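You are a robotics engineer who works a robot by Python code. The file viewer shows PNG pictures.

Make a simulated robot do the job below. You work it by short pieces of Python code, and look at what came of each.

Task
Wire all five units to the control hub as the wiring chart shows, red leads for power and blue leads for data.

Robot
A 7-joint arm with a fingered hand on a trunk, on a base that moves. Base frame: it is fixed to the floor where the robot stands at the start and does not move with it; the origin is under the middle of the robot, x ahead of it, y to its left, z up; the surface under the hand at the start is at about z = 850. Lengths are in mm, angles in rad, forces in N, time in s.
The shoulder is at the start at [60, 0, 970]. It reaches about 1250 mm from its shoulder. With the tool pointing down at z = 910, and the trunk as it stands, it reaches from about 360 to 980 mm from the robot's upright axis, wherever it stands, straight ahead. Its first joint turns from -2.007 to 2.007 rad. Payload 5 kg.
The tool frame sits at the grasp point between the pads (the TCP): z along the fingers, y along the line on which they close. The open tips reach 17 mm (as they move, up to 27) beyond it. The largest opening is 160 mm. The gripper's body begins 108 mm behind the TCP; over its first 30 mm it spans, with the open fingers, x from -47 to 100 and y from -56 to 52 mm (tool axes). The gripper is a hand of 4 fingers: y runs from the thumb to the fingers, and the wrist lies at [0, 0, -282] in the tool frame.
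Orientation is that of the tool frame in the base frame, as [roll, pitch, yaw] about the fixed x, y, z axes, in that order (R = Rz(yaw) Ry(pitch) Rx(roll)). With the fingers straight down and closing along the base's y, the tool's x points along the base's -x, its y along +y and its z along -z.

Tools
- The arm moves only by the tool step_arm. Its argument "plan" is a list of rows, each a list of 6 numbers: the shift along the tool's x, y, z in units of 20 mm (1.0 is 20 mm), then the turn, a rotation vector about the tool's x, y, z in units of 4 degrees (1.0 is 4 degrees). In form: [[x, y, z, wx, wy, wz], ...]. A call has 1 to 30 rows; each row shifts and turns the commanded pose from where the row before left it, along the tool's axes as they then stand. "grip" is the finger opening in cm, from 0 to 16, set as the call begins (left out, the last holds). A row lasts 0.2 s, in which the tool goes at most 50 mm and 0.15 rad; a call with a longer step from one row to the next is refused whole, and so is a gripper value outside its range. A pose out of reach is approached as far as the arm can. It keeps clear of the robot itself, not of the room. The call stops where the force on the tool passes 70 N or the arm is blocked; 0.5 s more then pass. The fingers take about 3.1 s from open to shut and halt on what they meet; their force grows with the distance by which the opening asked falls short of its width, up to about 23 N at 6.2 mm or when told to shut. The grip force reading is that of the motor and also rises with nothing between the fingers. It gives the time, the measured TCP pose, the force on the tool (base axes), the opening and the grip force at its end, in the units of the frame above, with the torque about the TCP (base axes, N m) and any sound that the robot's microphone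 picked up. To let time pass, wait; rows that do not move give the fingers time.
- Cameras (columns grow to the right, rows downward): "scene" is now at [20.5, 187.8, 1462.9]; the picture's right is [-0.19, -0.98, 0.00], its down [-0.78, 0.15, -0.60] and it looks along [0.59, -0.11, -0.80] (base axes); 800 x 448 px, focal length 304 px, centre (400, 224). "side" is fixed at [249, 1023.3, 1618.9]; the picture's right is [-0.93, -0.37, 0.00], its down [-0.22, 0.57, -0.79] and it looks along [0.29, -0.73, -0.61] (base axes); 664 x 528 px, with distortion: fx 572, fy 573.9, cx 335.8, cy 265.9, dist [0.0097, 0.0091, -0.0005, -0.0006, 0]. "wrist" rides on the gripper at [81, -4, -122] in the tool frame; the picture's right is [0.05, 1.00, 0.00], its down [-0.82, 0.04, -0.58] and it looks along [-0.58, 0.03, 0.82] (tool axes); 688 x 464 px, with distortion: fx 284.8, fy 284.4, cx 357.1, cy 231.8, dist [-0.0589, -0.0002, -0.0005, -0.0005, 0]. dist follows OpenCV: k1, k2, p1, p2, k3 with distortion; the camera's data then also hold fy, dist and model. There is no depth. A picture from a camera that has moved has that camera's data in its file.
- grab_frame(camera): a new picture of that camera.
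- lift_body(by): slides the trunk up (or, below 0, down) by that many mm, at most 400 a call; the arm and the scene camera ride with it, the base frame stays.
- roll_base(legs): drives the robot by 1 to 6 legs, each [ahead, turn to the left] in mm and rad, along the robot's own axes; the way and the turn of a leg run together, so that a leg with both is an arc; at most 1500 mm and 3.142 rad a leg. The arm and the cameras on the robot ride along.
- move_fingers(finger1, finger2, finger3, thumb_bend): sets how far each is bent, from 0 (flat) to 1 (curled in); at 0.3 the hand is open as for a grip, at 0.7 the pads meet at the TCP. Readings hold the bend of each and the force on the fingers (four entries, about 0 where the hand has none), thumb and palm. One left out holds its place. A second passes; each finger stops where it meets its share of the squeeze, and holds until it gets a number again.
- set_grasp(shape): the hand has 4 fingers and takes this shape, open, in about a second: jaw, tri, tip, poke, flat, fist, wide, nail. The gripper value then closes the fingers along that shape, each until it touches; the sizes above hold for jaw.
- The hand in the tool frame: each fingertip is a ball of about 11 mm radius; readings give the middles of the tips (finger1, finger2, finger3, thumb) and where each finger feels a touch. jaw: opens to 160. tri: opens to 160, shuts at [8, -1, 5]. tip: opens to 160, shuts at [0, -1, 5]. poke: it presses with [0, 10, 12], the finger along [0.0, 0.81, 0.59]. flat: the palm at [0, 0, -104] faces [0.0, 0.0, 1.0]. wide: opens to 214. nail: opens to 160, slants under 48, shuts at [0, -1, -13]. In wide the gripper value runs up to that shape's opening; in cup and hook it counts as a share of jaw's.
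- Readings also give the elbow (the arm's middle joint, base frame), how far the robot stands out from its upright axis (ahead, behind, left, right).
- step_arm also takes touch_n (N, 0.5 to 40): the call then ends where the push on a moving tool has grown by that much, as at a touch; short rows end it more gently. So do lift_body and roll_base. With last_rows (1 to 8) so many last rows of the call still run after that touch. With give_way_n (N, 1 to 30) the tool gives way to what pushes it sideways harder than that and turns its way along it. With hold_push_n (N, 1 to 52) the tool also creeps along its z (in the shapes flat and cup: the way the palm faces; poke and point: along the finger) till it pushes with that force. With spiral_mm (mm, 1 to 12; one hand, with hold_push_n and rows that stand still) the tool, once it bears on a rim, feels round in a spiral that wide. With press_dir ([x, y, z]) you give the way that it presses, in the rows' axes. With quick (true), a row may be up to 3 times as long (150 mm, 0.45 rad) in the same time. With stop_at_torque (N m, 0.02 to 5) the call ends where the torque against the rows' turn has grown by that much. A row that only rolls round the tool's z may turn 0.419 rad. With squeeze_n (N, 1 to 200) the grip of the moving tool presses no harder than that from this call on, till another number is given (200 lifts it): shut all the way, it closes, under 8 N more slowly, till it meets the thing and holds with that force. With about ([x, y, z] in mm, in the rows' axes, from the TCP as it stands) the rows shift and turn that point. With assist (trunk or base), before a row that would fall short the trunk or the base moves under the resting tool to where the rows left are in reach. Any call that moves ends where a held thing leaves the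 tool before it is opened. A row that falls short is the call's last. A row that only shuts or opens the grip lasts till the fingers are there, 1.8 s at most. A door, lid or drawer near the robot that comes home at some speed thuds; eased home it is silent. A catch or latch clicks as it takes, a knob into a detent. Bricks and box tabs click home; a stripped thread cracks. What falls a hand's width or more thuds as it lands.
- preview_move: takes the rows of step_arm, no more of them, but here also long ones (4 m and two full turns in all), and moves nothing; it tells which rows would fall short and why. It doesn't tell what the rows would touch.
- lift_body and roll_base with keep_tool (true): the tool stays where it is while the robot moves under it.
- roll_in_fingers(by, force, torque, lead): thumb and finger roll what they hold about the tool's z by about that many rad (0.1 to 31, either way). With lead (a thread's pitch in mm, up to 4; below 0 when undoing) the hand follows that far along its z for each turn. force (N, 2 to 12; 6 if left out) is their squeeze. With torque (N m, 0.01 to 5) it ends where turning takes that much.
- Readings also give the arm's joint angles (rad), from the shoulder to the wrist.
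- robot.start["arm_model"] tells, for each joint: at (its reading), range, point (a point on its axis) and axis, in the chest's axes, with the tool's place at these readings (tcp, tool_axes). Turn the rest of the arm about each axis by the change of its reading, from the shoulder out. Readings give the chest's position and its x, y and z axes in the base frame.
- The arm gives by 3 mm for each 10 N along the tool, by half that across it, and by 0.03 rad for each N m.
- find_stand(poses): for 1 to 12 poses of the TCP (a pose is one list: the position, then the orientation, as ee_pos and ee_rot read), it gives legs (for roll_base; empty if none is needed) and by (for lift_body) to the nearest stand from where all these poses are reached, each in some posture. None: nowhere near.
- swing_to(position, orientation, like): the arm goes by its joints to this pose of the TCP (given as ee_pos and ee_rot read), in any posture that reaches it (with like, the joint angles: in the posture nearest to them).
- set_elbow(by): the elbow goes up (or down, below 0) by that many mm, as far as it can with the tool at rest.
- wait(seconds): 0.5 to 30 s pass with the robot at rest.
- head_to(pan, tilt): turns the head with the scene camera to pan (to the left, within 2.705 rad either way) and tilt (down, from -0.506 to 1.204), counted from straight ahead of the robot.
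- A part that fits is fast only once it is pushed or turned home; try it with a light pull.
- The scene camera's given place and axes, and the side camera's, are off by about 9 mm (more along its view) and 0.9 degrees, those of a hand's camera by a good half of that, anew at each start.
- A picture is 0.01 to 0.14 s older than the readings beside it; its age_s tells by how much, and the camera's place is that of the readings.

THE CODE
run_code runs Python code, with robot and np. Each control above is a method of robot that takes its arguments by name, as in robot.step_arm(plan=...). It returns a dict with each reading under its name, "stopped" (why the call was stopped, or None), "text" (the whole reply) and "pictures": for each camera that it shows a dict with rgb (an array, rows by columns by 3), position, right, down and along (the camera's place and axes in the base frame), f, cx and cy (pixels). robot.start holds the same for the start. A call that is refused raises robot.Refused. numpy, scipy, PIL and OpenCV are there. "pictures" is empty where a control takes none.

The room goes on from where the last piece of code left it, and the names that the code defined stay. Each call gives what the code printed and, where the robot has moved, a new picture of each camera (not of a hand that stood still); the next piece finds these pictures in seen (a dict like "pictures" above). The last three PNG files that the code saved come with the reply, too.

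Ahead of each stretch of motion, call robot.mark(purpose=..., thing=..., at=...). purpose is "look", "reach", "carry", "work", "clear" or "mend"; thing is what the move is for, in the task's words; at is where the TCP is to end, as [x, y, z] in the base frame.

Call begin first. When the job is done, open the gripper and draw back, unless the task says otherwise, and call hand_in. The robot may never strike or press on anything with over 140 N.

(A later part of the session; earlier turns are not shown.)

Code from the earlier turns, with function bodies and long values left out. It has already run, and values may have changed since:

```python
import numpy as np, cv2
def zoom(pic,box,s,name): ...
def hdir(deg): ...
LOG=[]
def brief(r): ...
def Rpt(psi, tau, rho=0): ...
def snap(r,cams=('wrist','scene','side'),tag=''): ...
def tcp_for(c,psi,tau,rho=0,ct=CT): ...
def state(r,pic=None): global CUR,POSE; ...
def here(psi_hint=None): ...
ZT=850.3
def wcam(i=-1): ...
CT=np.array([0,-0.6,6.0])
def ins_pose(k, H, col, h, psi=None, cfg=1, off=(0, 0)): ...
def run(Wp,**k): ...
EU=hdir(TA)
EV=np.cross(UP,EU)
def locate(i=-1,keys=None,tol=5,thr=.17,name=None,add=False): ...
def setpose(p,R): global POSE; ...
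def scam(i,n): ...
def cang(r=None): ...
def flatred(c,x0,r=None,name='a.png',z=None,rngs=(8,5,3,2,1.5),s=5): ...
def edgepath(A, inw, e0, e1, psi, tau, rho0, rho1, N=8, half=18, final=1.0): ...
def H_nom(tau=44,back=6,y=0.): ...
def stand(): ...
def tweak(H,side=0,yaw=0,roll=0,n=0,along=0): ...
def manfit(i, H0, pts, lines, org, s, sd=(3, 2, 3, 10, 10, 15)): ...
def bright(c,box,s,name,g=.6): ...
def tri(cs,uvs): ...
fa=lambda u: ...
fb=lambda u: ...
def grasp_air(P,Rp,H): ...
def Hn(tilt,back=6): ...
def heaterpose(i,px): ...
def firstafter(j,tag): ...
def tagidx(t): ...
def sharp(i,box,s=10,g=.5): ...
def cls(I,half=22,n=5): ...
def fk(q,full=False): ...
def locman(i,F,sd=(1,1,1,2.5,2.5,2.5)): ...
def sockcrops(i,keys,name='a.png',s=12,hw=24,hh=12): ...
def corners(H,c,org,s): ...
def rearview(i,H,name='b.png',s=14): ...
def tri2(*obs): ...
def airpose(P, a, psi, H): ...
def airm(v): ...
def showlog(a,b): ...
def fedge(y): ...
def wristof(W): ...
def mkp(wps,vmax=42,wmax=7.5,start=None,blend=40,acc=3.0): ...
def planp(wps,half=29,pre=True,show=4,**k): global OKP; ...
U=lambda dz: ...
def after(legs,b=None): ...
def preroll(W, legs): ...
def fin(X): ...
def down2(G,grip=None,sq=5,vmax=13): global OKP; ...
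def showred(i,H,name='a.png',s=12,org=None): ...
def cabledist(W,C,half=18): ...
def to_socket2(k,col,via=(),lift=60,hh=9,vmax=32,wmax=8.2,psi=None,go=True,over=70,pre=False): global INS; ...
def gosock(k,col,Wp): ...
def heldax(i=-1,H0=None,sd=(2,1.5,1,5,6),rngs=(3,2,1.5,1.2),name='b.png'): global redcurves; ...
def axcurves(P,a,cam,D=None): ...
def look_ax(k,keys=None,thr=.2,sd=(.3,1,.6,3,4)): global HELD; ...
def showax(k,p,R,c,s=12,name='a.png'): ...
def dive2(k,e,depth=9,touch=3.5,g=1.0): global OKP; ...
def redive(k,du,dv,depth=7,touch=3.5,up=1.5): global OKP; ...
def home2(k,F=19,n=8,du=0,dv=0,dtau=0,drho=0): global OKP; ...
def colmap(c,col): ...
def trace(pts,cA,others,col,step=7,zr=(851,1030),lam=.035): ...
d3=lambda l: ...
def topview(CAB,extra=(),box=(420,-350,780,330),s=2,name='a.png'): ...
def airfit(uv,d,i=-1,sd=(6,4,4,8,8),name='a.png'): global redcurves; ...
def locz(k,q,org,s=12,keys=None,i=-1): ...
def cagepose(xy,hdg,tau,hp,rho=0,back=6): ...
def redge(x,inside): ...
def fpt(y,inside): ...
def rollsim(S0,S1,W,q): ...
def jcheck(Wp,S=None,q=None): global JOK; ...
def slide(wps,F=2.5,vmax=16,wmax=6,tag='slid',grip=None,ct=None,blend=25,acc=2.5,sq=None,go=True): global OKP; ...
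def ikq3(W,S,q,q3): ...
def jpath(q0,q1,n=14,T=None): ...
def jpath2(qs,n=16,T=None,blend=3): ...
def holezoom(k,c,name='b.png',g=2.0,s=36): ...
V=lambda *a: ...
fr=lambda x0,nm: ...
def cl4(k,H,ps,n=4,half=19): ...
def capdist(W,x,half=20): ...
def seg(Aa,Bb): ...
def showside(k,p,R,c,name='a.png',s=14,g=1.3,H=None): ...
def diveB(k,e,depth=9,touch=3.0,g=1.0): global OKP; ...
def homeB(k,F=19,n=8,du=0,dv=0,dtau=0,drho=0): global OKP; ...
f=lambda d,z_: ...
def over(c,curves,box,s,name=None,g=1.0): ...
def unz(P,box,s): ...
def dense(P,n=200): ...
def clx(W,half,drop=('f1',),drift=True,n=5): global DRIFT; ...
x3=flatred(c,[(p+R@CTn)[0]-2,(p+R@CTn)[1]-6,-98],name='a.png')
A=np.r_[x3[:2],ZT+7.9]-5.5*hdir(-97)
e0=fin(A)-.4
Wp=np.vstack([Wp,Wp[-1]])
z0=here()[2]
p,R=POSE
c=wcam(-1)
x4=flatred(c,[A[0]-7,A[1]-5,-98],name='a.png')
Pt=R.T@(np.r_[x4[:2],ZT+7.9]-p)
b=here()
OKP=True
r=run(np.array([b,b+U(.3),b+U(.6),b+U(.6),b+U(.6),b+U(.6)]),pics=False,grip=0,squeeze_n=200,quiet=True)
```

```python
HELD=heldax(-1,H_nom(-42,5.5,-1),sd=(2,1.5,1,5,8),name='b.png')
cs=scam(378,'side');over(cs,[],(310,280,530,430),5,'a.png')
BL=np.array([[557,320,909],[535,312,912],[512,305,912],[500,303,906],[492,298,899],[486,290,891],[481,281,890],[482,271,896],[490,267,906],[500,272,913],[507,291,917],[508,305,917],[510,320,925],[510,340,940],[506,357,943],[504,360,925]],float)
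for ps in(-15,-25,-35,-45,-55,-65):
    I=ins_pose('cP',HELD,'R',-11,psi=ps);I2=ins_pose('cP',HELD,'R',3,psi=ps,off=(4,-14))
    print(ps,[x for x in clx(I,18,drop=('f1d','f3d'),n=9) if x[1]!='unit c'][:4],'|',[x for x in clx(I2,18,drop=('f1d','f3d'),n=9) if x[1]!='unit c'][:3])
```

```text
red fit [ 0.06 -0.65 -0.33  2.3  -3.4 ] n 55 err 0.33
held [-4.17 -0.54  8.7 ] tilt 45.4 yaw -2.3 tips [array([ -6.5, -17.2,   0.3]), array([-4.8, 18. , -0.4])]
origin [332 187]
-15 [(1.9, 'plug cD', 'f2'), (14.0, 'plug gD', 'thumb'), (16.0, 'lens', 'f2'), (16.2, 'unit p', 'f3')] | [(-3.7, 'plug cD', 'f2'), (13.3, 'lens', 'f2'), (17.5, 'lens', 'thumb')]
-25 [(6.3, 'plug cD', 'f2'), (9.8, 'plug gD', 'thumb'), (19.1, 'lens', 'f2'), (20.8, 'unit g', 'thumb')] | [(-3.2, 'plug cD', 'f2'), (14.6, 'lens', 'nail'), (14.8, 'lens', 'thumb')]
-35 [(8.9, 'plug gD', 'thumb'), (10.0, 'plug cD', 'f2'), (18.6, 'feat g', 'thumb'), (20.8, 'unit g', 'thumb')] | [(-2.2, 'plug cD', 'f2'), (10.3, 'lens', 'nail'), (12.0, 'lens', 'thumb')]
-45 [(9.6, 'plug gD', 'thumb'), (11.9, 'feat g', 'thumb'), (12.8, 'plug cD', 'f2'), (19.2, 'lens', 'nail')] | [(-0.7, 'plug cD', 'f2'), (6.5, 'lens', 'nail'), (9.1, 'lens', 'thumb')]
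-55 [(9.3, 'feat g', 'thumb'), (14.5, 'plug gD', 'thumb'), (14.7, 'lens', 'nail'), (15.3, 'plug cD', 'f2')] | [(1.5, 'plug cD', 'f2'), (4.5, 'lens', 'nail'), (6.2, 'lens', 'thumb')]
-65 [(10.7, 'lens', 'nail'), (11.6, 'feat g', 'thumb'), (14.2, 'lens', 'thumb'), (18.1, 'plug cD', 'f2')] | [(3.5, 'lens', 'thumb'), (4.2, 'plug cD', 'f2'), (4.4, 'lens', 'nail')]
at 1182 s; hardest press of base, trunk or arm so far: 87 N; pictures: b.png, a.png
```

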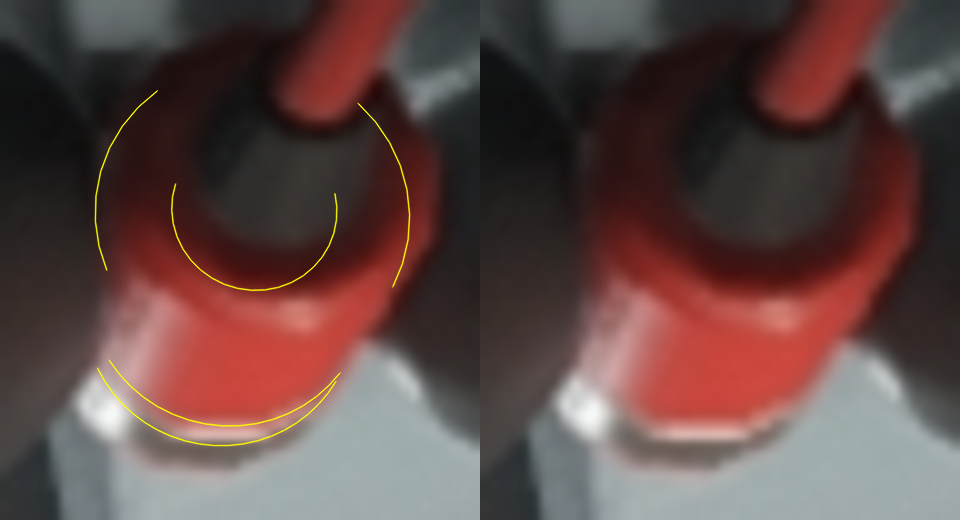

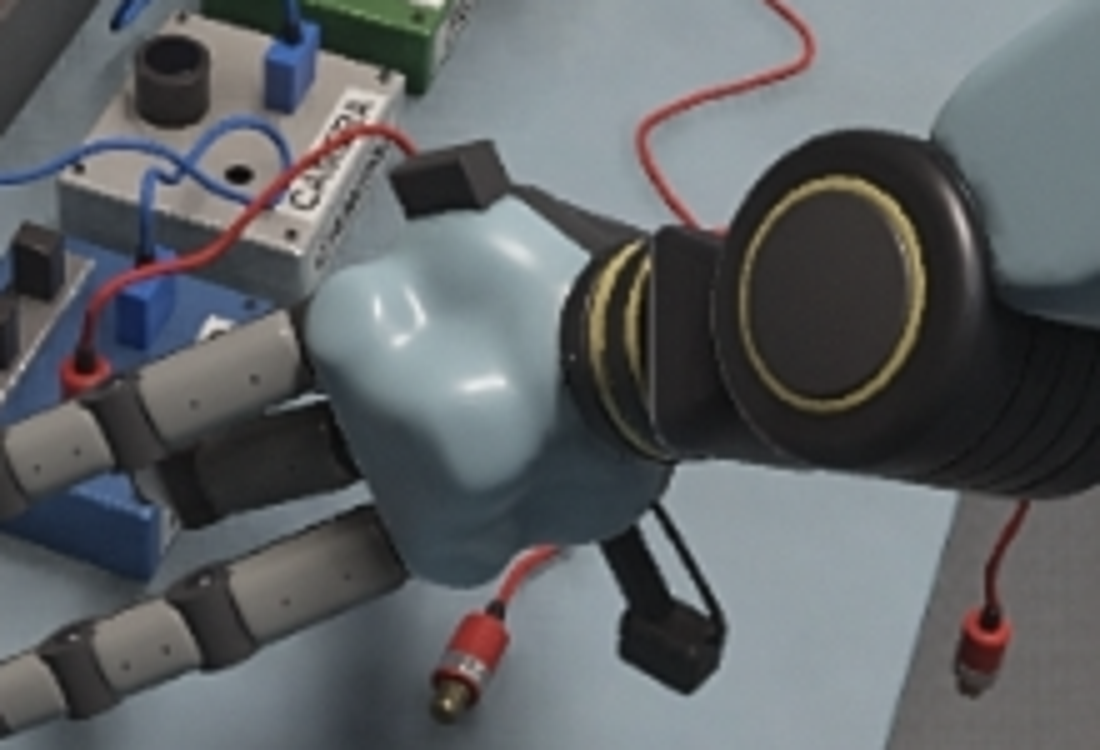

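```python
legs=[[270,0.0]];b=here()
TA_=ins_pose('cP',HELD,'R',130,psi=-52);TA_[3]+=360*np.round((-225-TA_[3])/360);print(TA_)
PRE=TA_+np.r_[-100*EU-5*EV,0,0,0];P0=preroll(PRE,legs);print(P0)
for nm,wp in dict(a=[b+[3,0,15,0,0,0],np.array([270,0,960,-105,-25,18]),np.array([340,10,1030,-165,15,8]),P0],b=[b+[3,0,15,0,0,0],np.array([270,0,960,-110,-30,22]),np.array([340,10,1030,-180,0,30]),P0],c=[b+[3,0,15,0,0,0],np.array([270,0,960,-100,-30,22]),P0]).items():
    Wp=mkp(wp);print(nm,len(Wp));Q=jcheck(Wp);print(clx(Wp[2:],18,drop=('f1d','f3d'),n=3))
    b1=after(legs);S1=stand().copy();S1[:2]+=b1[:2]-np.array(CUR['robot x, y, heading'][:2])
    W2=mkp([TA_,TA_-U(141)],start=PRE);jcheck(W2,S=S1,q=Q[-1])
```

```text
[ 497.77  276.76 1050.38 -232.     44.6     2.3 ]
[ 395.81    7.57 1050.38 -232.     44.6     2.3 ]
a 24
q1 1.19..2.00 q2 0.27..0.49 q3 -0.41..0.37 q4max 2.35 q5 1.57..2.52 |q6|min 0.53 q7 -2.33..0.10 err 0.226 chest 0.13 end [ 1.6   0.34  0.03  1.89  2.06 -0.71  0.1 ] 
[(16.4, 'table', 'nail'), (20.1, 'table', 'thumb')]
q1 1.55..1.61 q2 0.34..0.67 q3 -0.04..0.05 q4max 1.89 q5 1.94..2.12 |q6|min 0.63 q7 0.01..0.27 err 0.000 chest 0.02 end [ 1.55  0.67 -0.04  1.69  1.94 -0.63  0.27] 
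b 23
q1 1.19..1.63 q2 0.34..0.49 q3 -0.41..0.03 q4max 2.35 q5 1.57..2.52 |q6|min 0.59 q7 -2.07..0.03 err 0.000 chest 0.02 end [ 1.38  0.35 -0.23  1.89  2.16 -0.64  0.03] 
[(16.1, 'table', 'nail'), (19.6, 'table', 'thumb')]
q1 1.37..1.44 q2 0.35..0.69 q3 -0.28..-0.19 q4max 1.89 q5 2.13..2.26 |q6|min 0.52 q7 -0.07..0.17 err 0.000 chest -0.06 end [ 1.37  0.69 -0.28  1.69  2.13 -0.52  0.17] 
c 24
q1 1.09..1.34 q2 0.31..0.49 q3 -0.61..-0.30 q4max 2.35 q5 1.57..2.40 |q6|min 0.51 q7 -2.12..-0.11 err 0.000 chest -0.07 end [ 1.09  0.4  -0.6   1.89  2.36 -0.55 -0.11] 
[(15.2, 'table', 'nail'), (18.7, 'table', 'thumb')]
q1 1.09..1.22 q2 0.40..0.75 q3 -0.60..-0.50 q4max 1.89 q5 2.36..2.50 |q6|min 0.41 q7 -0.23..-0.05 err 0.000 chest -0.18 end [ 1.17  0.75 -0.57  1.69  2.45 -0.41 -0.05]
at 1182 s; hardest press of base, trunk or arm so far: 87 N; pictures: none, as the robot has not moved
```

```python
r=state(robot.move_fingers(finger1=0,finger3=0));cang()
b=here();Wp=planp([b+[3,0,15,0,0,0],np.array([270,0,960,-110,-30,22]),np.array([340,10,1030,-180,0,30]),P0],half=18,blend=25);jcheck(Wp);assert OKP and JOK
robot.mark(purpose='carry',thing='red lead',at=(TA_[:3]-[0,0,120]).round().tolist())
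r=run(Wp,tag='lifted');cang();zoom(LOG[-1]['wrist'],(300,160,420,270),6,'a.png')
```

```text
contact [([1.3, -7.6, 0.4], 10.1), ([-1.1, 10.1, 0.2], 6.3)] ff [0.1, 8.1, 0.1, 0.0, 7.8, 0.1] F [0.3, 0.2, 0.6] z 860.9 gap 35.2
clear: table/f2 3.3@0, table/thumb 4.2@0, table/nail 9.4@1, table/cam 27.4@0
22 rows; every row is in reach
q1 1.19..1.63 q2 0.34..0.49 q3 -0.41..0.03 q4max 2.35 q5 1.57..2.52 |q6|min 0.59 q7 -2.08..0.03 err 0.000 chest 0.02 end [ 1.38  0.35 -0.23  1.89  2.16 -0.64  0.03] 
t 1187.8 stop None pos [ 395.8   10.1 1053.3] psi/tau/roll [128.5  44.8   2.2] F [ 0.3 -0.5 -1.3] open 131.6 gf 7.7
  bend [0.02, 0.67, 0.01, 0.67] ff [0.1, 7.6, 0.0, 0.0, 7.6, 0.0] tips [0.2, 15.9, 5.2] [-0.6, -18.3, 4.5] q [ 1.09  0.39 -0.6   1.88  2.36 -0.55 -0.11]
  miss [ 0.93  2.61  4.13  0.4   0.29 -0.19] []
contact [([1.6, -6.7, -0.4], 13.8), ([-0.6, 10.8, -1.1], 6.6)] ff [0.1, 7.6, 0.0, 0.0, 7.6, 0.0] F [0.3, -0.5, -1.3] z 1053.3 gap 34.2
at 1188 s; hardest press of base, trunk or arm so far: 87 N; pictures: scene, wrist, side, a.png
```

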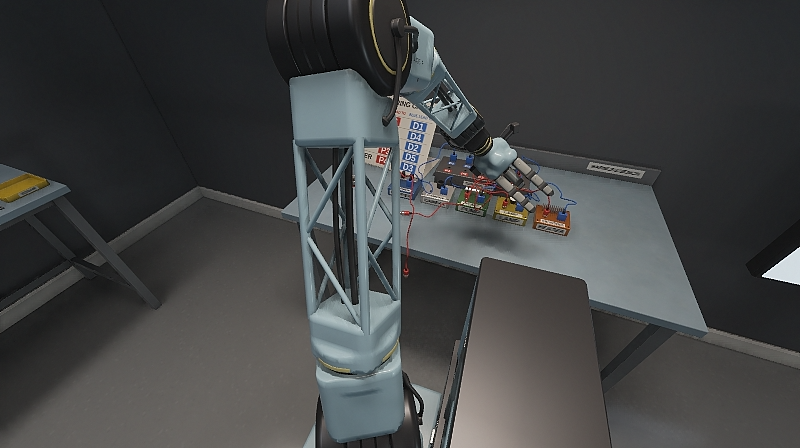

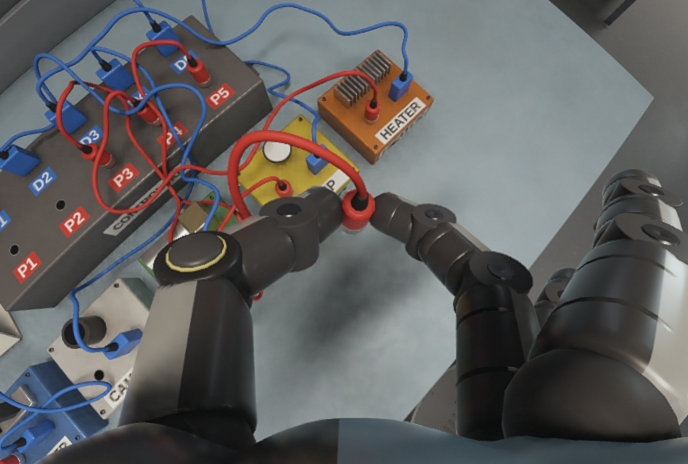

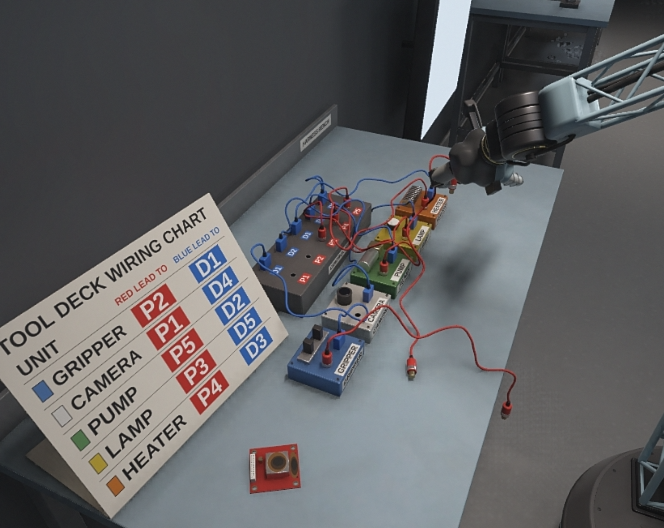

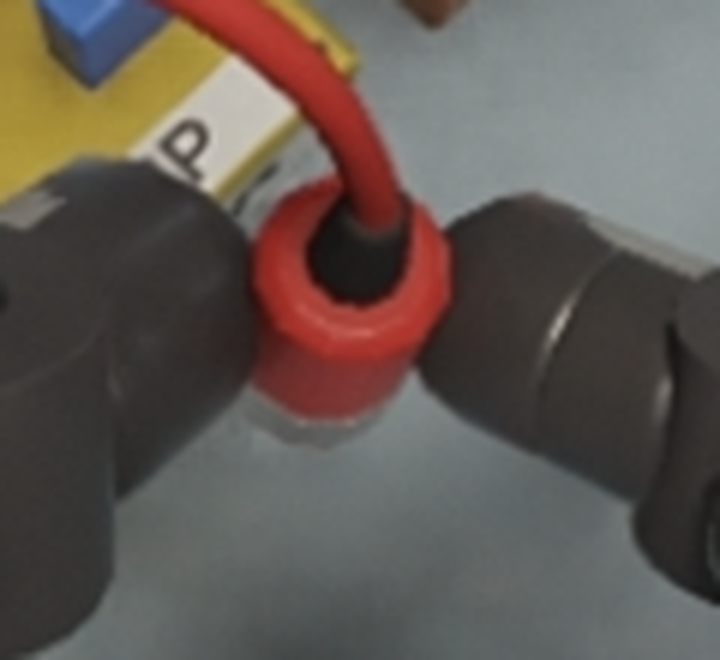

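```python
legs=[[245,0.0]]
r=state(robot.roll_base(legs=legs,touch_n=6));brief(r);print(r['robot x, y, heading']);snap(r,tag='rolled');cang()
zoom(LOG[-1]['side'],(280,200,540,450),4,'a.png');zoom(LOG[-1]['wrist'],(300,160,420,270),6,'b.png')
```

```text
t 1193.7 stop None pos [ 395.9  260.7 1052.8] psi/tau/roll [128.1  44.8   2.1] F [ 0.   0.3 -0.2] open 131.6 gf 7.7
  bend [0.02, 0.67, 0.01, 0.67] ff [0.0, 7.7, 0.0, 0.0, 7.7, 0.1] tips [0.2, 15.9, 5.2] [-0.6, -18.3, 4.5] q [ 1.09  0.39 -0.6   1.89  2.36 -0.54 -0.11]
[-319.1, 371.5, 1.56]
contact [([1.0, -7.1, -0.1], 8.1), ([-0.2, 10.5, -0.8], 4.5)] ff [0.0, 7.7, 0.0, 0.0, 7.7, 0.1] F [0.0, 0.3, -0.2] z 1052.8 gap 34.2
at 1194 s; hardest press of base, trunk or arm so far: 87 N; pictures: scene, wrist, side, a.png, b.png
```

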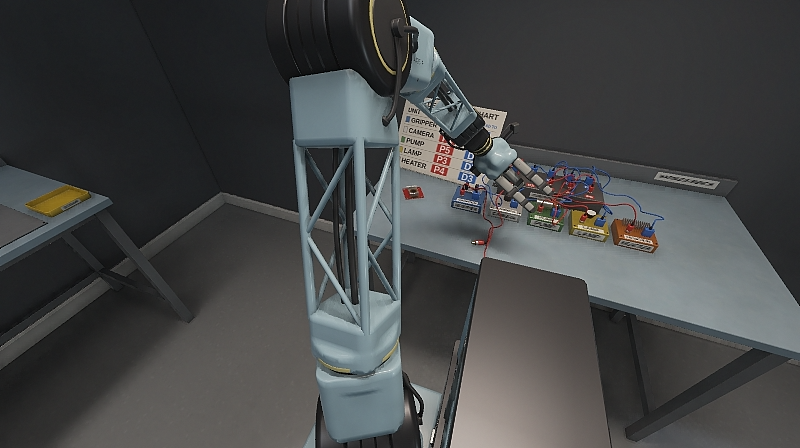

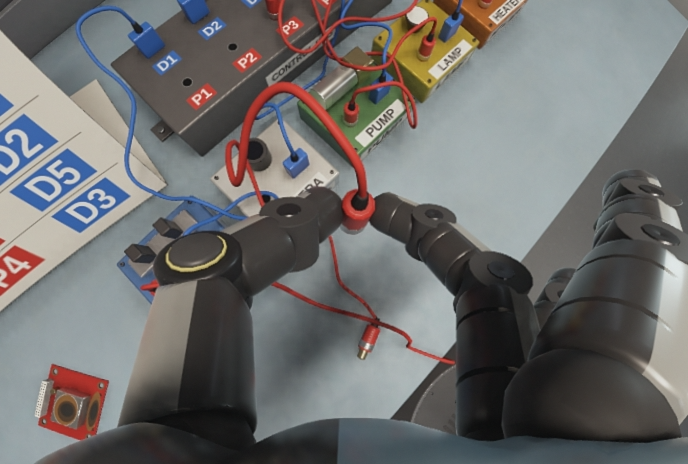

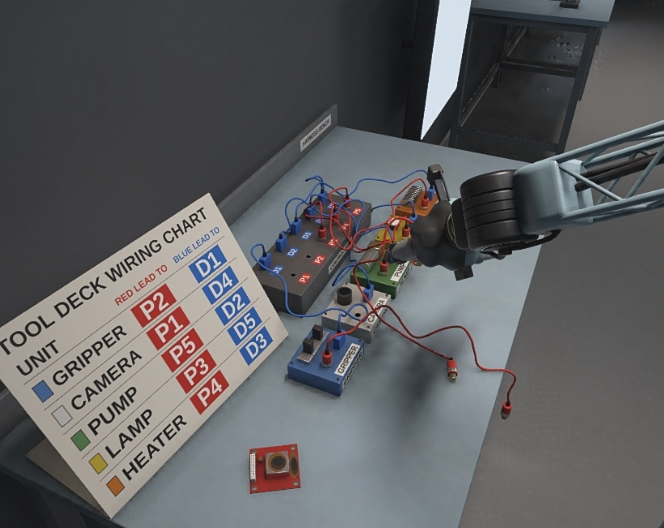

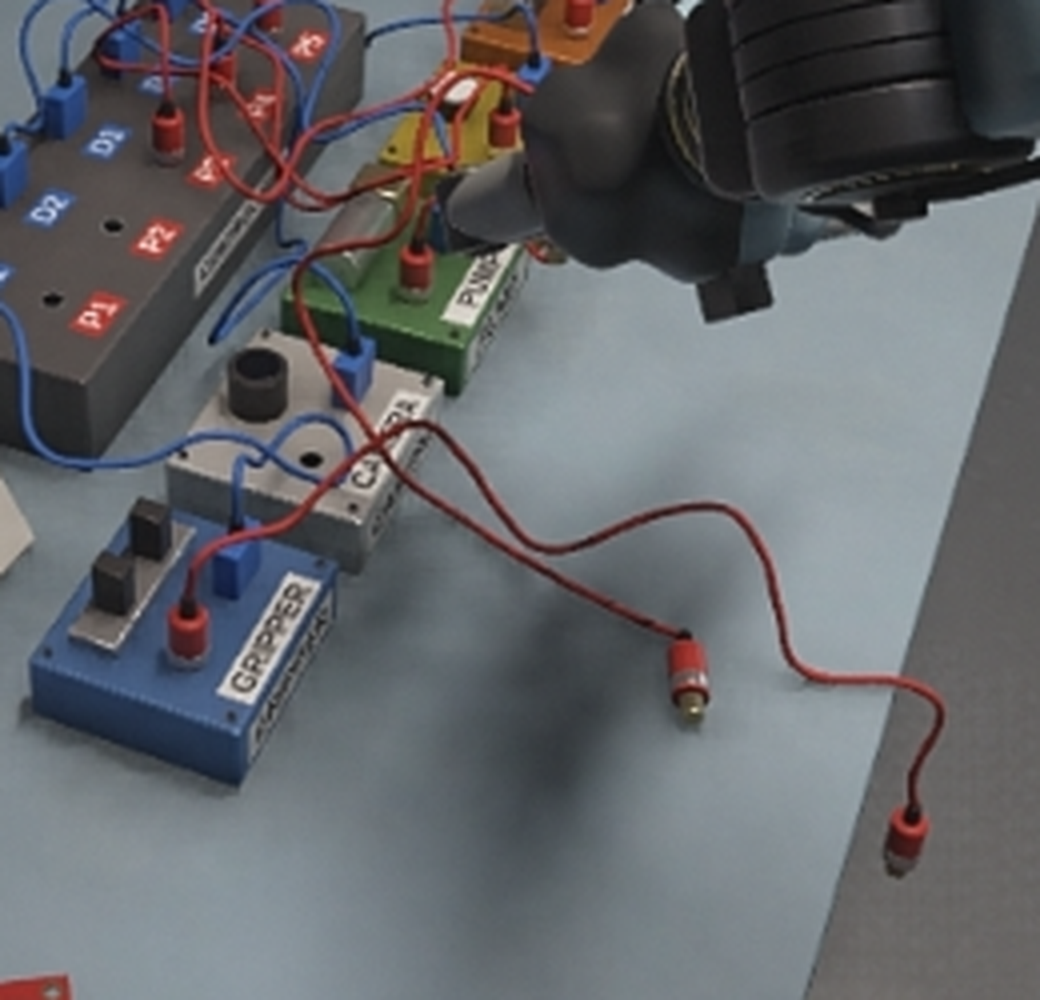

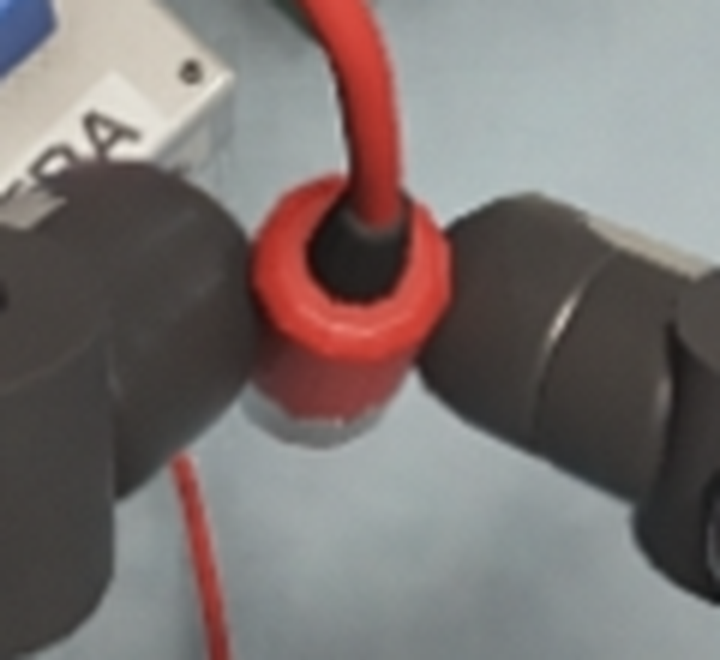

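```python
p,R,c=locate(-1,['P1','P2'],thr=.25);setpose(p,R)
cw=c;cs=scam(-1,'side');cn=scam(-1,'scene')
over(cw,[],(180,60,480,380),4,'a.png')
R1s=unz([(683,632),(640,617),(560,578),(480,532),(420,490),(385,452),(350,405),(320,355),(300,300),(300,270),(325,247),(375,238),(405,220),(418,170),(425,120),(440,85),(470,70),(505,75),(530,90)],(280,200),4)
R1c=trace(R1s,cs,[cw,cn],'R',step=5,zr=(851,1130));print(np.round(R1c[::2]))
R2s=unz([(190,600),(193,565),(220,540),(275,528),(320,490),(370,442),(410,423),(440,432),(480,485),(520,535),(550,550),(600,540),(660,515),(715,506),(750,525),(775,580),(785,645),(810,678),(860,680),(905,684)],(280,200),4)
R2c=trace(R2s,cs,[cw,cn],'R',step=5,zr=(851,1030));print(np.round(R2c[::2]))
over(cw,[R1c,R2c],(100,60,480,380),3,'b.png')
```

```text
locate [ 2.67 -0.68  0.13  1.09  3.89  2.83] {'P1': (np.float64(0.04), [-0.0, 0.0]), 'P2': (np.float64(0.06), [0.0, -0.0])}
score 1.26 of 2 len 494
[[ 317.  296.  864.]
 [ 335.  291.  861.]
 [ 353.  290.  864.]
 [ 371.  290.  870.]
 [ 390.  282.  867.]
 [ 411.  265.  857.]
 [ 431.  254.  854.]
 [ 446.  263.  873.]
 [ 457.  279.  902.]
 [ 467.  288.  927.]
 [ 481.  282.  937.]
 [ 495.  273.  946.]
 [ 507.  266.  960.]
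 [ 514.  256.  974.]
 [ 506.  256.  996.]
 [ 484.  267. 1015.]
 [ 464.  276. 1035.]
 [ 458.  275. 1054.]
 [ 458.  270. 1072.]
 [ 459.  256. 1084.]
 [ 452.  249. 1097.]
 [ 435.  248. 1103.]
 [ 419.  249. 1098.]]
score 1.32 of 2 len 476
[[507. 407. 922.]
 [506. 404. 943.]
 [494. 394. 951.]
 [481. 382. 949.]
 [472. 366. 950.]
 [463. 356. 962.]
 [454. 343. 970.]
 [441. 337. 981.]
 [422. 344. 990.]
 [415. 324. 959.]
 [403. 324. 943.]
 [391. 323. 926.]
 [376. 320. 916.]
 [360. 312. 919.]
 [346. 305. 927.]
 [332. 297. 933.]
 [316. 290. 936.]
 [299. 289. 932.]
 [288. 293. 920.]
 [280. 294. 899.]
 [274. 294. 876.]
 [262. 295. 857.]
 [246. 289. 855.]
 [229. 284. 855.]]
at 1194 s; hardest press of base, trunk or arm so far: 87 N; pictures: a.png, b.png
```

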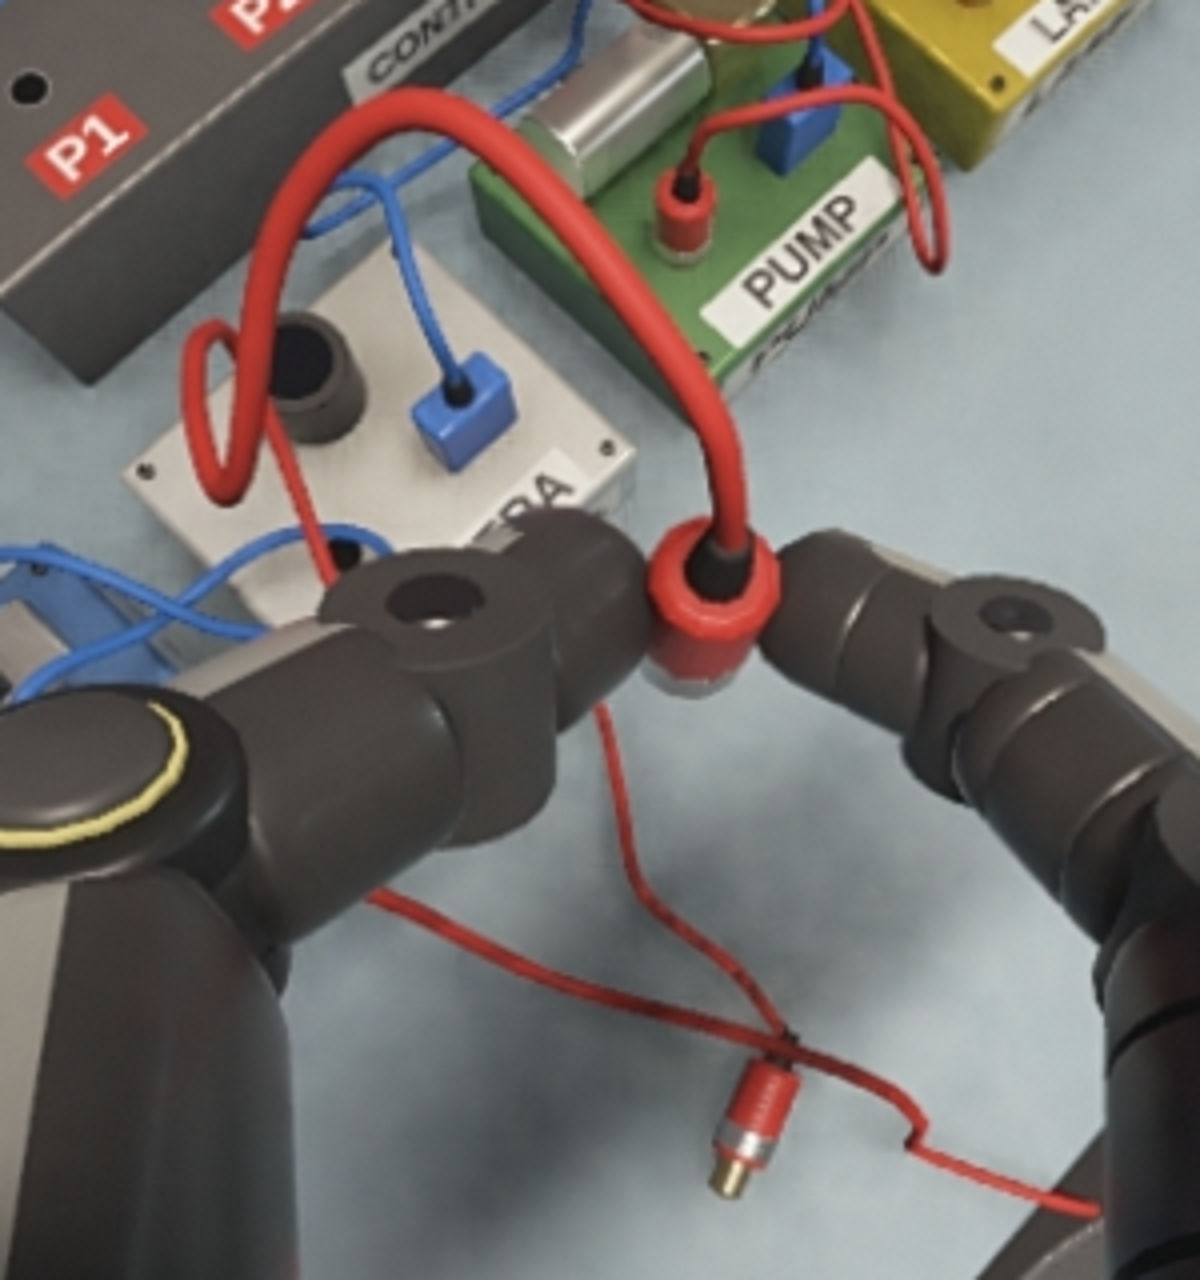

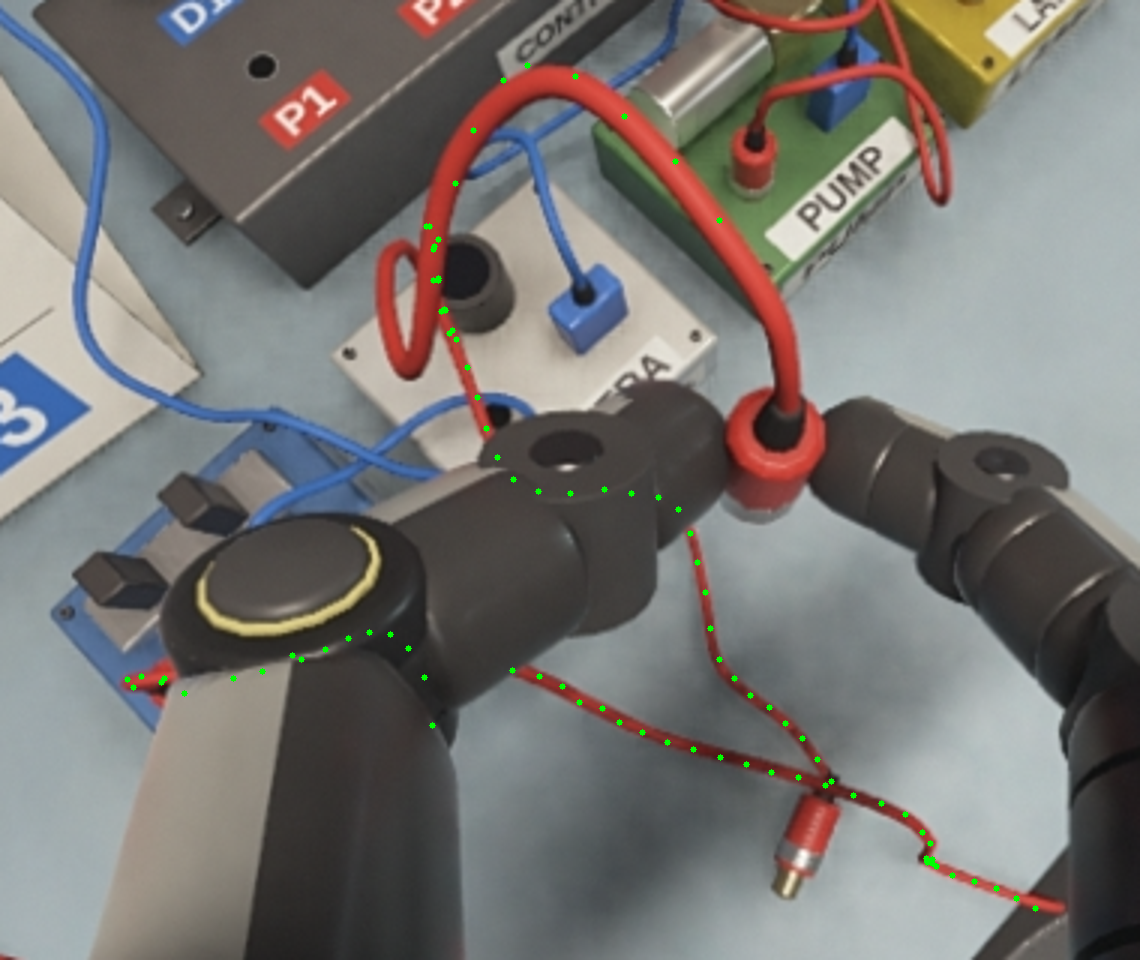

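```python
Hg=H_nom(-45,5.5,-1);Hg=(Hg[0],Hg[1]);
for yaw in(-6,-9,-12):
    H0=tweak(H_nom(-44,5.5,-1),yaw=yaw);o_=H0[1].T@(CT-H_nom(-44,5.5,-1)[0]);print(yaw,H0[1][:,0]);H1=heldax(-1,H0,sd=(1.5,1.5,1,6,8),name='b.png',rngs=(4,3,2,1.5,1.2))
b=here()
Wp=mkp([b+[40,-85,5,0,0,0],b+[85,-95,-35,0,0,0]]);Q=jcheck(Wp);print(np.round(Q[::2],2))
W2=mkp([np.array([502,262,1000,b[3],b[4],b[5]]),np.array([502,262,910,b[3],b[4],b[5]])],start=Wp[-1]);jcheck(W2,q=Q[-1])
```

```text
-6 [-0.72 -0.1   0.69]
red fit [-0.86 -0.2   0.1   0.33  9.07] n 69 err 0.14
held [-3.68 -0.72  7.65] tilt 34.9 yaw -6.2 tips [array([ -6.4, -16. ,   0.2]), array([-2.4, 17.9, -0.8])]
origin [331 183]
-9 [-0.71 -0.16  0.69]
red fit [-0.84  0.1   0.1  -2.63  9.08] n 69 err 0.14
held [-3.68 -0.72  7.66] tilt 34.9 yaw -6.3 tips [array([ -6.4, -16. ,   0.2]), array([-2.4, 17.9, -0.8])]
origin [331 183]
-12 [-0.7  -0.21  0.68]
red fit [-0.78  0.39  0.1  -5.58  9.1 ] n 69 err 0.15
held [-3.69 -0.72  7.67] tilt 34.9 yaw -6.3 tips [array([ -6.4, -16. ,   0.2]), array([-2.4, 17.9, -0.8])]
origin [331 183]
q1 1.09..1.35 q2 0.39..0.58 q3 -0.60..-0.50 q4max 1.88 q5 2.36..2.51 |q6|min 0.47 q7 -0.32..-0.11 err 0.000 chest -0.12 end [ 1.35  0.58 -0.5   1.65  2.51 -0.47 -0.32] 
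[[ 1.09  0.39 -0.6   1.88  2.36 -0.55 -0.11]
 [ 1.17  0.42 -0.58  1.83  2.4  -0.52 -0.19]
 [ 1.32  0.51 -0.52  1.71  2.48 -0.48 -0.31]
 [ 1.35  0.58 -0.5   1.65  2.51 -0.47 -0.32]]
q1 1.17..1.35 q2 0.58..0.76 q3 -0.57..-0.50 q4max 1.67 q5 2.47..2.51 |q6|min 0.41 q7 -0.32..-0.06 err 0.000 chest -0.13 end [ 1.17  0.76 -0.57  1.67  2.47 -0.41 -0.06]
at 1194 s; hardest press of base, trunk or arm so far: 87 N; pictures: b.png
```

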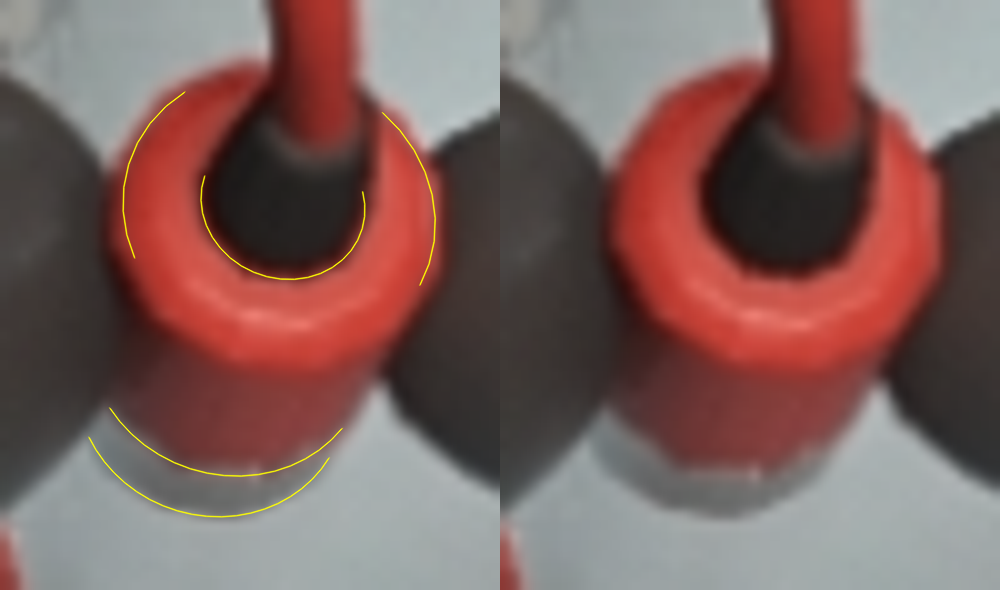

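```python
HELD=H1
for ps in(-25,-35,-45,-55,-65):
    I=ins_pose('cP',HELD,'R',-11,psi=ps);I2=ins_pose('cP',HELD,'R',3,psi=ps,off=(3,-12))
    print(ps,np.round(I[3:],1),[x for x in clx(I,18,drop=('f1d','f3d'),n=9)][:5],'|',[x for x in clx(I2,18,drop=('f1d','f3d'),n=9) if x[1]!='unit c'][:2])
    W2=mkp([I+U(100),I],start=here());jcheck(W2)
```

```text
-25 [-205.    55.1    6.3] [(0.9, 'plug gD', 'thumb'), (1.3, 'unit c', 'nail'), (3.9, 'unit c', 'thumb'), (7.9, 'plug cD', 'f2'), (8.2, 'unit c', 'f2')] | [(-1.1, 'plug cD', 'f2'), (16.2, 'plug gD', 'thumb')]
q1 1.09..1.42 q2 0.39..0.62 q3 -0.67..-0.25 q4max 1.94 q5 0.77..2.36 |q6|min 0.14 q7 -0.11..1.09 err 0.000 chest -0.09 end [ 1.42  0.62 -0.25  1.94  0.77 -0.39  1.09] 
-35 [-215.    55.1    6.3] [(-3.6, 'plug gD', 'thumb'), (1.3, 'unit c', 'nail'), (3.9, 'unit c', 'thumb'), (8.2, 'unit c', 'f2'), (11.0, 'plug cD', 'f2')] | [(0.0, 'plug cD', 'f2'), (12.5, 'lens', 'nail')]
q1 1.09..1.14 q2 0.39..0.72 q3 -0.63..-0.57 q4max 1.88 q5 1.19..2.36 |q6|min 0.25 q7 -0.11..0.96 err 0.000 chest -0.18 end [ 1.14  0.72 -0.57  1.88  1.19 -0.3   0.96] 
-45 [-225.    55.1    6.3] [(-3.5, 'plug gD', 'thumb'), (1.3, 'unit c', 'nail'), (3.9, 'unit c', 'thumb'), (5.4, 'feat g', 'thumb'), (8.2, 'unit c', 'f2')] | [(1.7, 'plug cD', 'f2'), (8.5, 'lens', 'nail')]
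q1 1.09..1.09 q2 0.39..0.76 q3 -0.60..-0.59 q4max 1.88 q5 1.75..2.36 |q6|min 0.38 q7 -0.11..0.56 err 0.000 chest -0.19 end [ 1.09  0.76 -0.59  1.8   1.75 -0.38  0.56] 
-55 [-235.    55.1    6.3] [(-2.3, 'feat g', 'thumb'), (1.3, 'unit c', 'nail'), (2.5, 'plug gD', 'thumb'), (3.9, 'unit c', 'thumb'), (8.2, 'unit c', 'f2')] | [(4.0, 'plug cD', 'f2'), (5.5, 'lens', 'nail')]
q1 1.09..1.09 q2 0.39..0.81 q3 -0.60..-0.57 q4max 1.88 q5 2.08..2.36 |q6|min 0.54 q7 -0.11..0.37 err 0.000 chest -0.19 end [ 1.09  0.81 -0.57  1.7   2.08 -0.54  0.37] 
-65 [-245.    55.1    6.3] [(-2.2, 'feat g', 'thumb'), (1.3, 'unit c', 'nail'), (3.9, 'unit c', 'thumb'), (8.2, 'unit c', 'f2'), (10.6, 'lens', 'nail')] | [(4.6, 'lens', 'thumb'), (4.8, 'lens', 'nail')]
q1 1.09..1.09 q2 0.39..0.87 q3 -0.60..-0.57 q4max 1.88 q5 2.30..2.36 |q6|min 0.55 q7 -0.11..0.27 err 0.000 chest -0.19 end [ 1.09  0.87 -0.58  1.58  2.3  -0.7   0.27]
at 1194 s; hardest press of base, trunk or arm so far: 87 N; pictures: none, as the robot has not moved
```

```python
robot.mark(purpose='carry',thing='red lead',at=[485,165,1010])
r=state(robot.roll_base(legs=[[-100,0.0]],touch_n=6));print(r['stopped'],r['robot x, y, heading'],r['ee_pos'])
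b=here();Wp=planp([np.array([460,b[1],1045,b[3]-1,48,4]),np.array([487,b[1]+5,1005,b[3]-2,50,6])],half=18,vmax=22);jcheck(Wp);assert OKP and JOK
r=run(Wp,tag='slack right');cang()
zoom(LOG[-1]['side'],(280,200,540,450),4,'a.png')
```

```text
None [-317.7, 270.0, 1.56] [394.8, 160.4, 1053.5]
clear: plug pP/nail 73.9@8, feat p/nail 74.4@8, plug pP/f2 77.1@8, plug pP/thumb 77.2@8
8 rows; every row is in reach
q1 1.09..1.11 q2 0.39..0.65 q3 -0.60..-0.58 q4max 1.88 q5 2.35..2.37 |q6|min 0.55 q7 -0.10..-0.04 err 0.000 chest -0.18 end [ 1.11  0.65 -0.6   1.67  2.36 -0.58 -0.04] 
t 1198.7 stop None pos [ 486.   166.5 1003.7] psi/tau/roll [125.9  50.1   6. ] F [0.4 0.5 0.2] open 131.6 gf 7.8
  bend [0.02, 0.67, 0.01, 0.67] ff [0.0, 7.6, 0.0, 0.0, 7.6, 0.0] tips [0.2, 15.9, 5.2] [-0.6, -18.3, 4.5] q [ 1.11  0.64 -0.59  1.68  2.35 -0.58 -0.03]
  miss [ 0.02 -0.36  0.01  0.08  0.06 -0.1 ] []
contact [([0.8, -6.3, 0.5], 8.5), ([-0.3, 11.2, -0.5], 3.0)] ff [0.0, 7.6, 0.0, 0.0, 7.6, 0.0] F [0.4, 0.5, 0.2] z 1003.7 gap 34.2
at 1199 s; hardest press of base, trunk or arm so far: 87 N; pictures: scene, wrist, side, a.png
```

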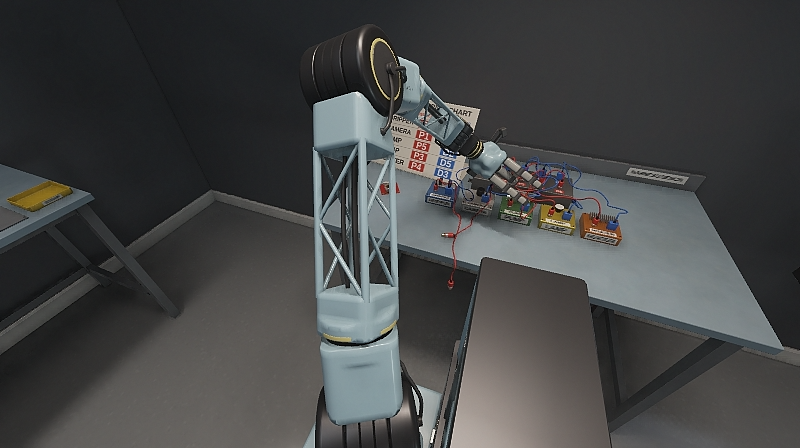

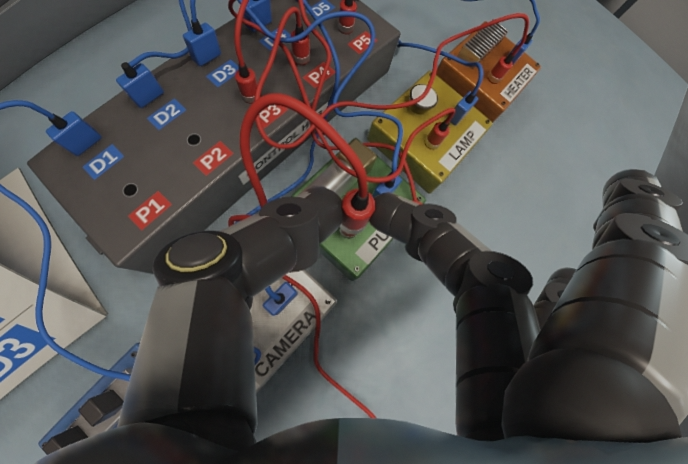

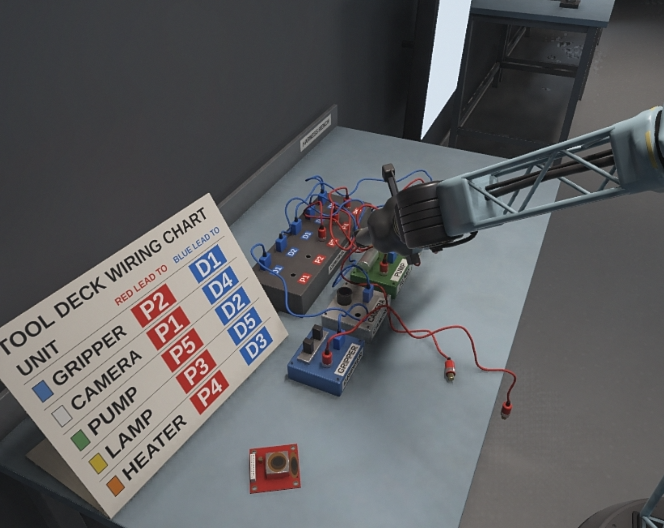

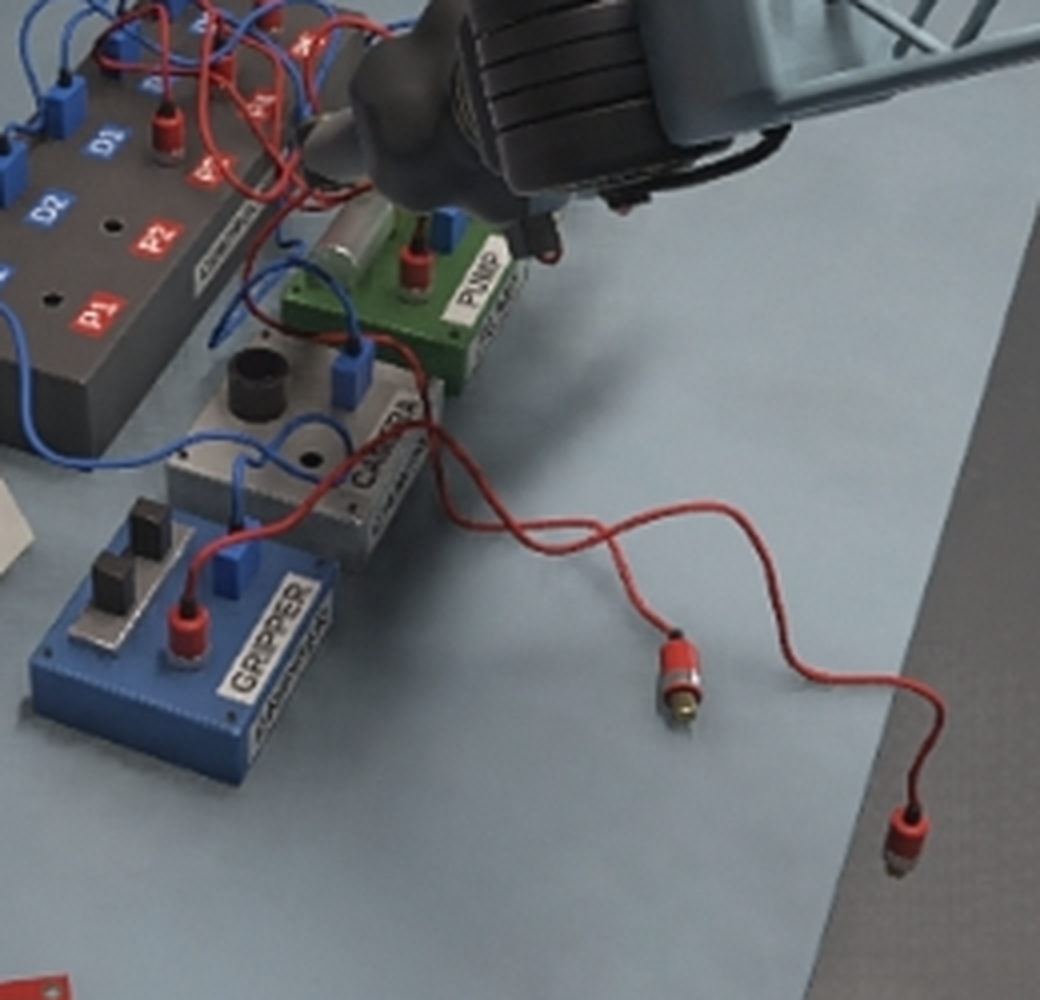

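```python
p,R,c=locate(-1,['P1','P2'],thr=.25);setpose(p,R);HELD=heldax(-1,HELD,sd=(.5,1,.6,4,6),name=None,rngs=(3,2,1.5,1.2))
INS=ins_pose('cP',HELD,'R',45,psi=-55,off=(1,-11));b=here();INS[3]+=360*np.round((b[3]-INS[3])/360);print(INS)
T=INS.copy();T=tcp_for(T[:3]+Rpt(*T[3:])@CT,T[3],51,T[5])
Wp=planp([np.array([482,228,995,T[3],50,6]),T+[-4,-4,18,0,0,0],T],half=18,vmax=20,blend=20);jcheck(Wp);assert OKP and JOK
robot.mark(purpose='carry',thing='red lead',at=T[:3].round().tolist())
r=run(Wp,tag='above cP');cang()
zoom(LOG[-1]['side'],(280,220,480,420),5,'a.png');zoom(LOG[-1]['wrist'],(220,100,460,320),4,'b.png')
```

```text
locate [ 2.48 -0.84  0.59  0.51  2.95  2.  ] {'P1': (np.float64(0.06), [-0.0, -0.0]), 'P2': (np.float64(0.05), [0.0, 0.0])}
red fit [-0.11  0.08  0.09  0.09 -0.67] n 65 err 0.18
held [-3.52 -0.8   7.71] tilt 35.5 yaw -6.4 tips [array([ -6.3, -16.1,   0.1]), array([-2.3, 17.9, -0.9])]
[ 497.79  266.83  963.62 -235.     54.46    6.38]
clear: lens/nail 35.5@9, plug cD/f2 37.4@9, lens/thumb 39.8@9, plug cD/thumb 45.4@9
9 rows; every row is in reach
q1 1.09..1.11 q2 0.64..0.70 q3 -0.59..-0.42 q4max 1.68 q5 2.23..2.35 |q6|min 0.58 q7 -0.03..0.18 err 0.000 chest -0.27 end [ 1.09  0.7  -0.42  1.62  2.23 -0.74  0.18] 
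t 1200.9 stop None pos [501.6 266.8 963.5] psi/tau/roll [125.2  50.6   6.1] F [ 0.7 -0.6  0.1] open 131.6 gf 7.8
  bend [0.02, 0.67, 0.01, 0.67] ff [0.0, 7.7, 0.0, 0.0, 7.7, 0.0] tips [0.2, 15.9, 5.2] [-0.6, -18.3, 4.5] q [ 1.1   0.7  -0.41  1.61  2.24 -0.74  0.17]
  miss [ 4.05  1.45 -0.78  0.13 -0.29 -0.32] []
contact [([1.1, -6.6, 0.0], 9.5), ([-0.3, 9.7, 0.0], 1.8)] ff [0.0, 7.7, 0.0, 0.0, 7.7, 0.0] F [0.7, -0.6, 0.1] z 963.5 gap 34.2
at 1201 s; hardest press of base, trunk or arm so far: 87 N; pictures: scene, wrist, side, a.png, b.png
```

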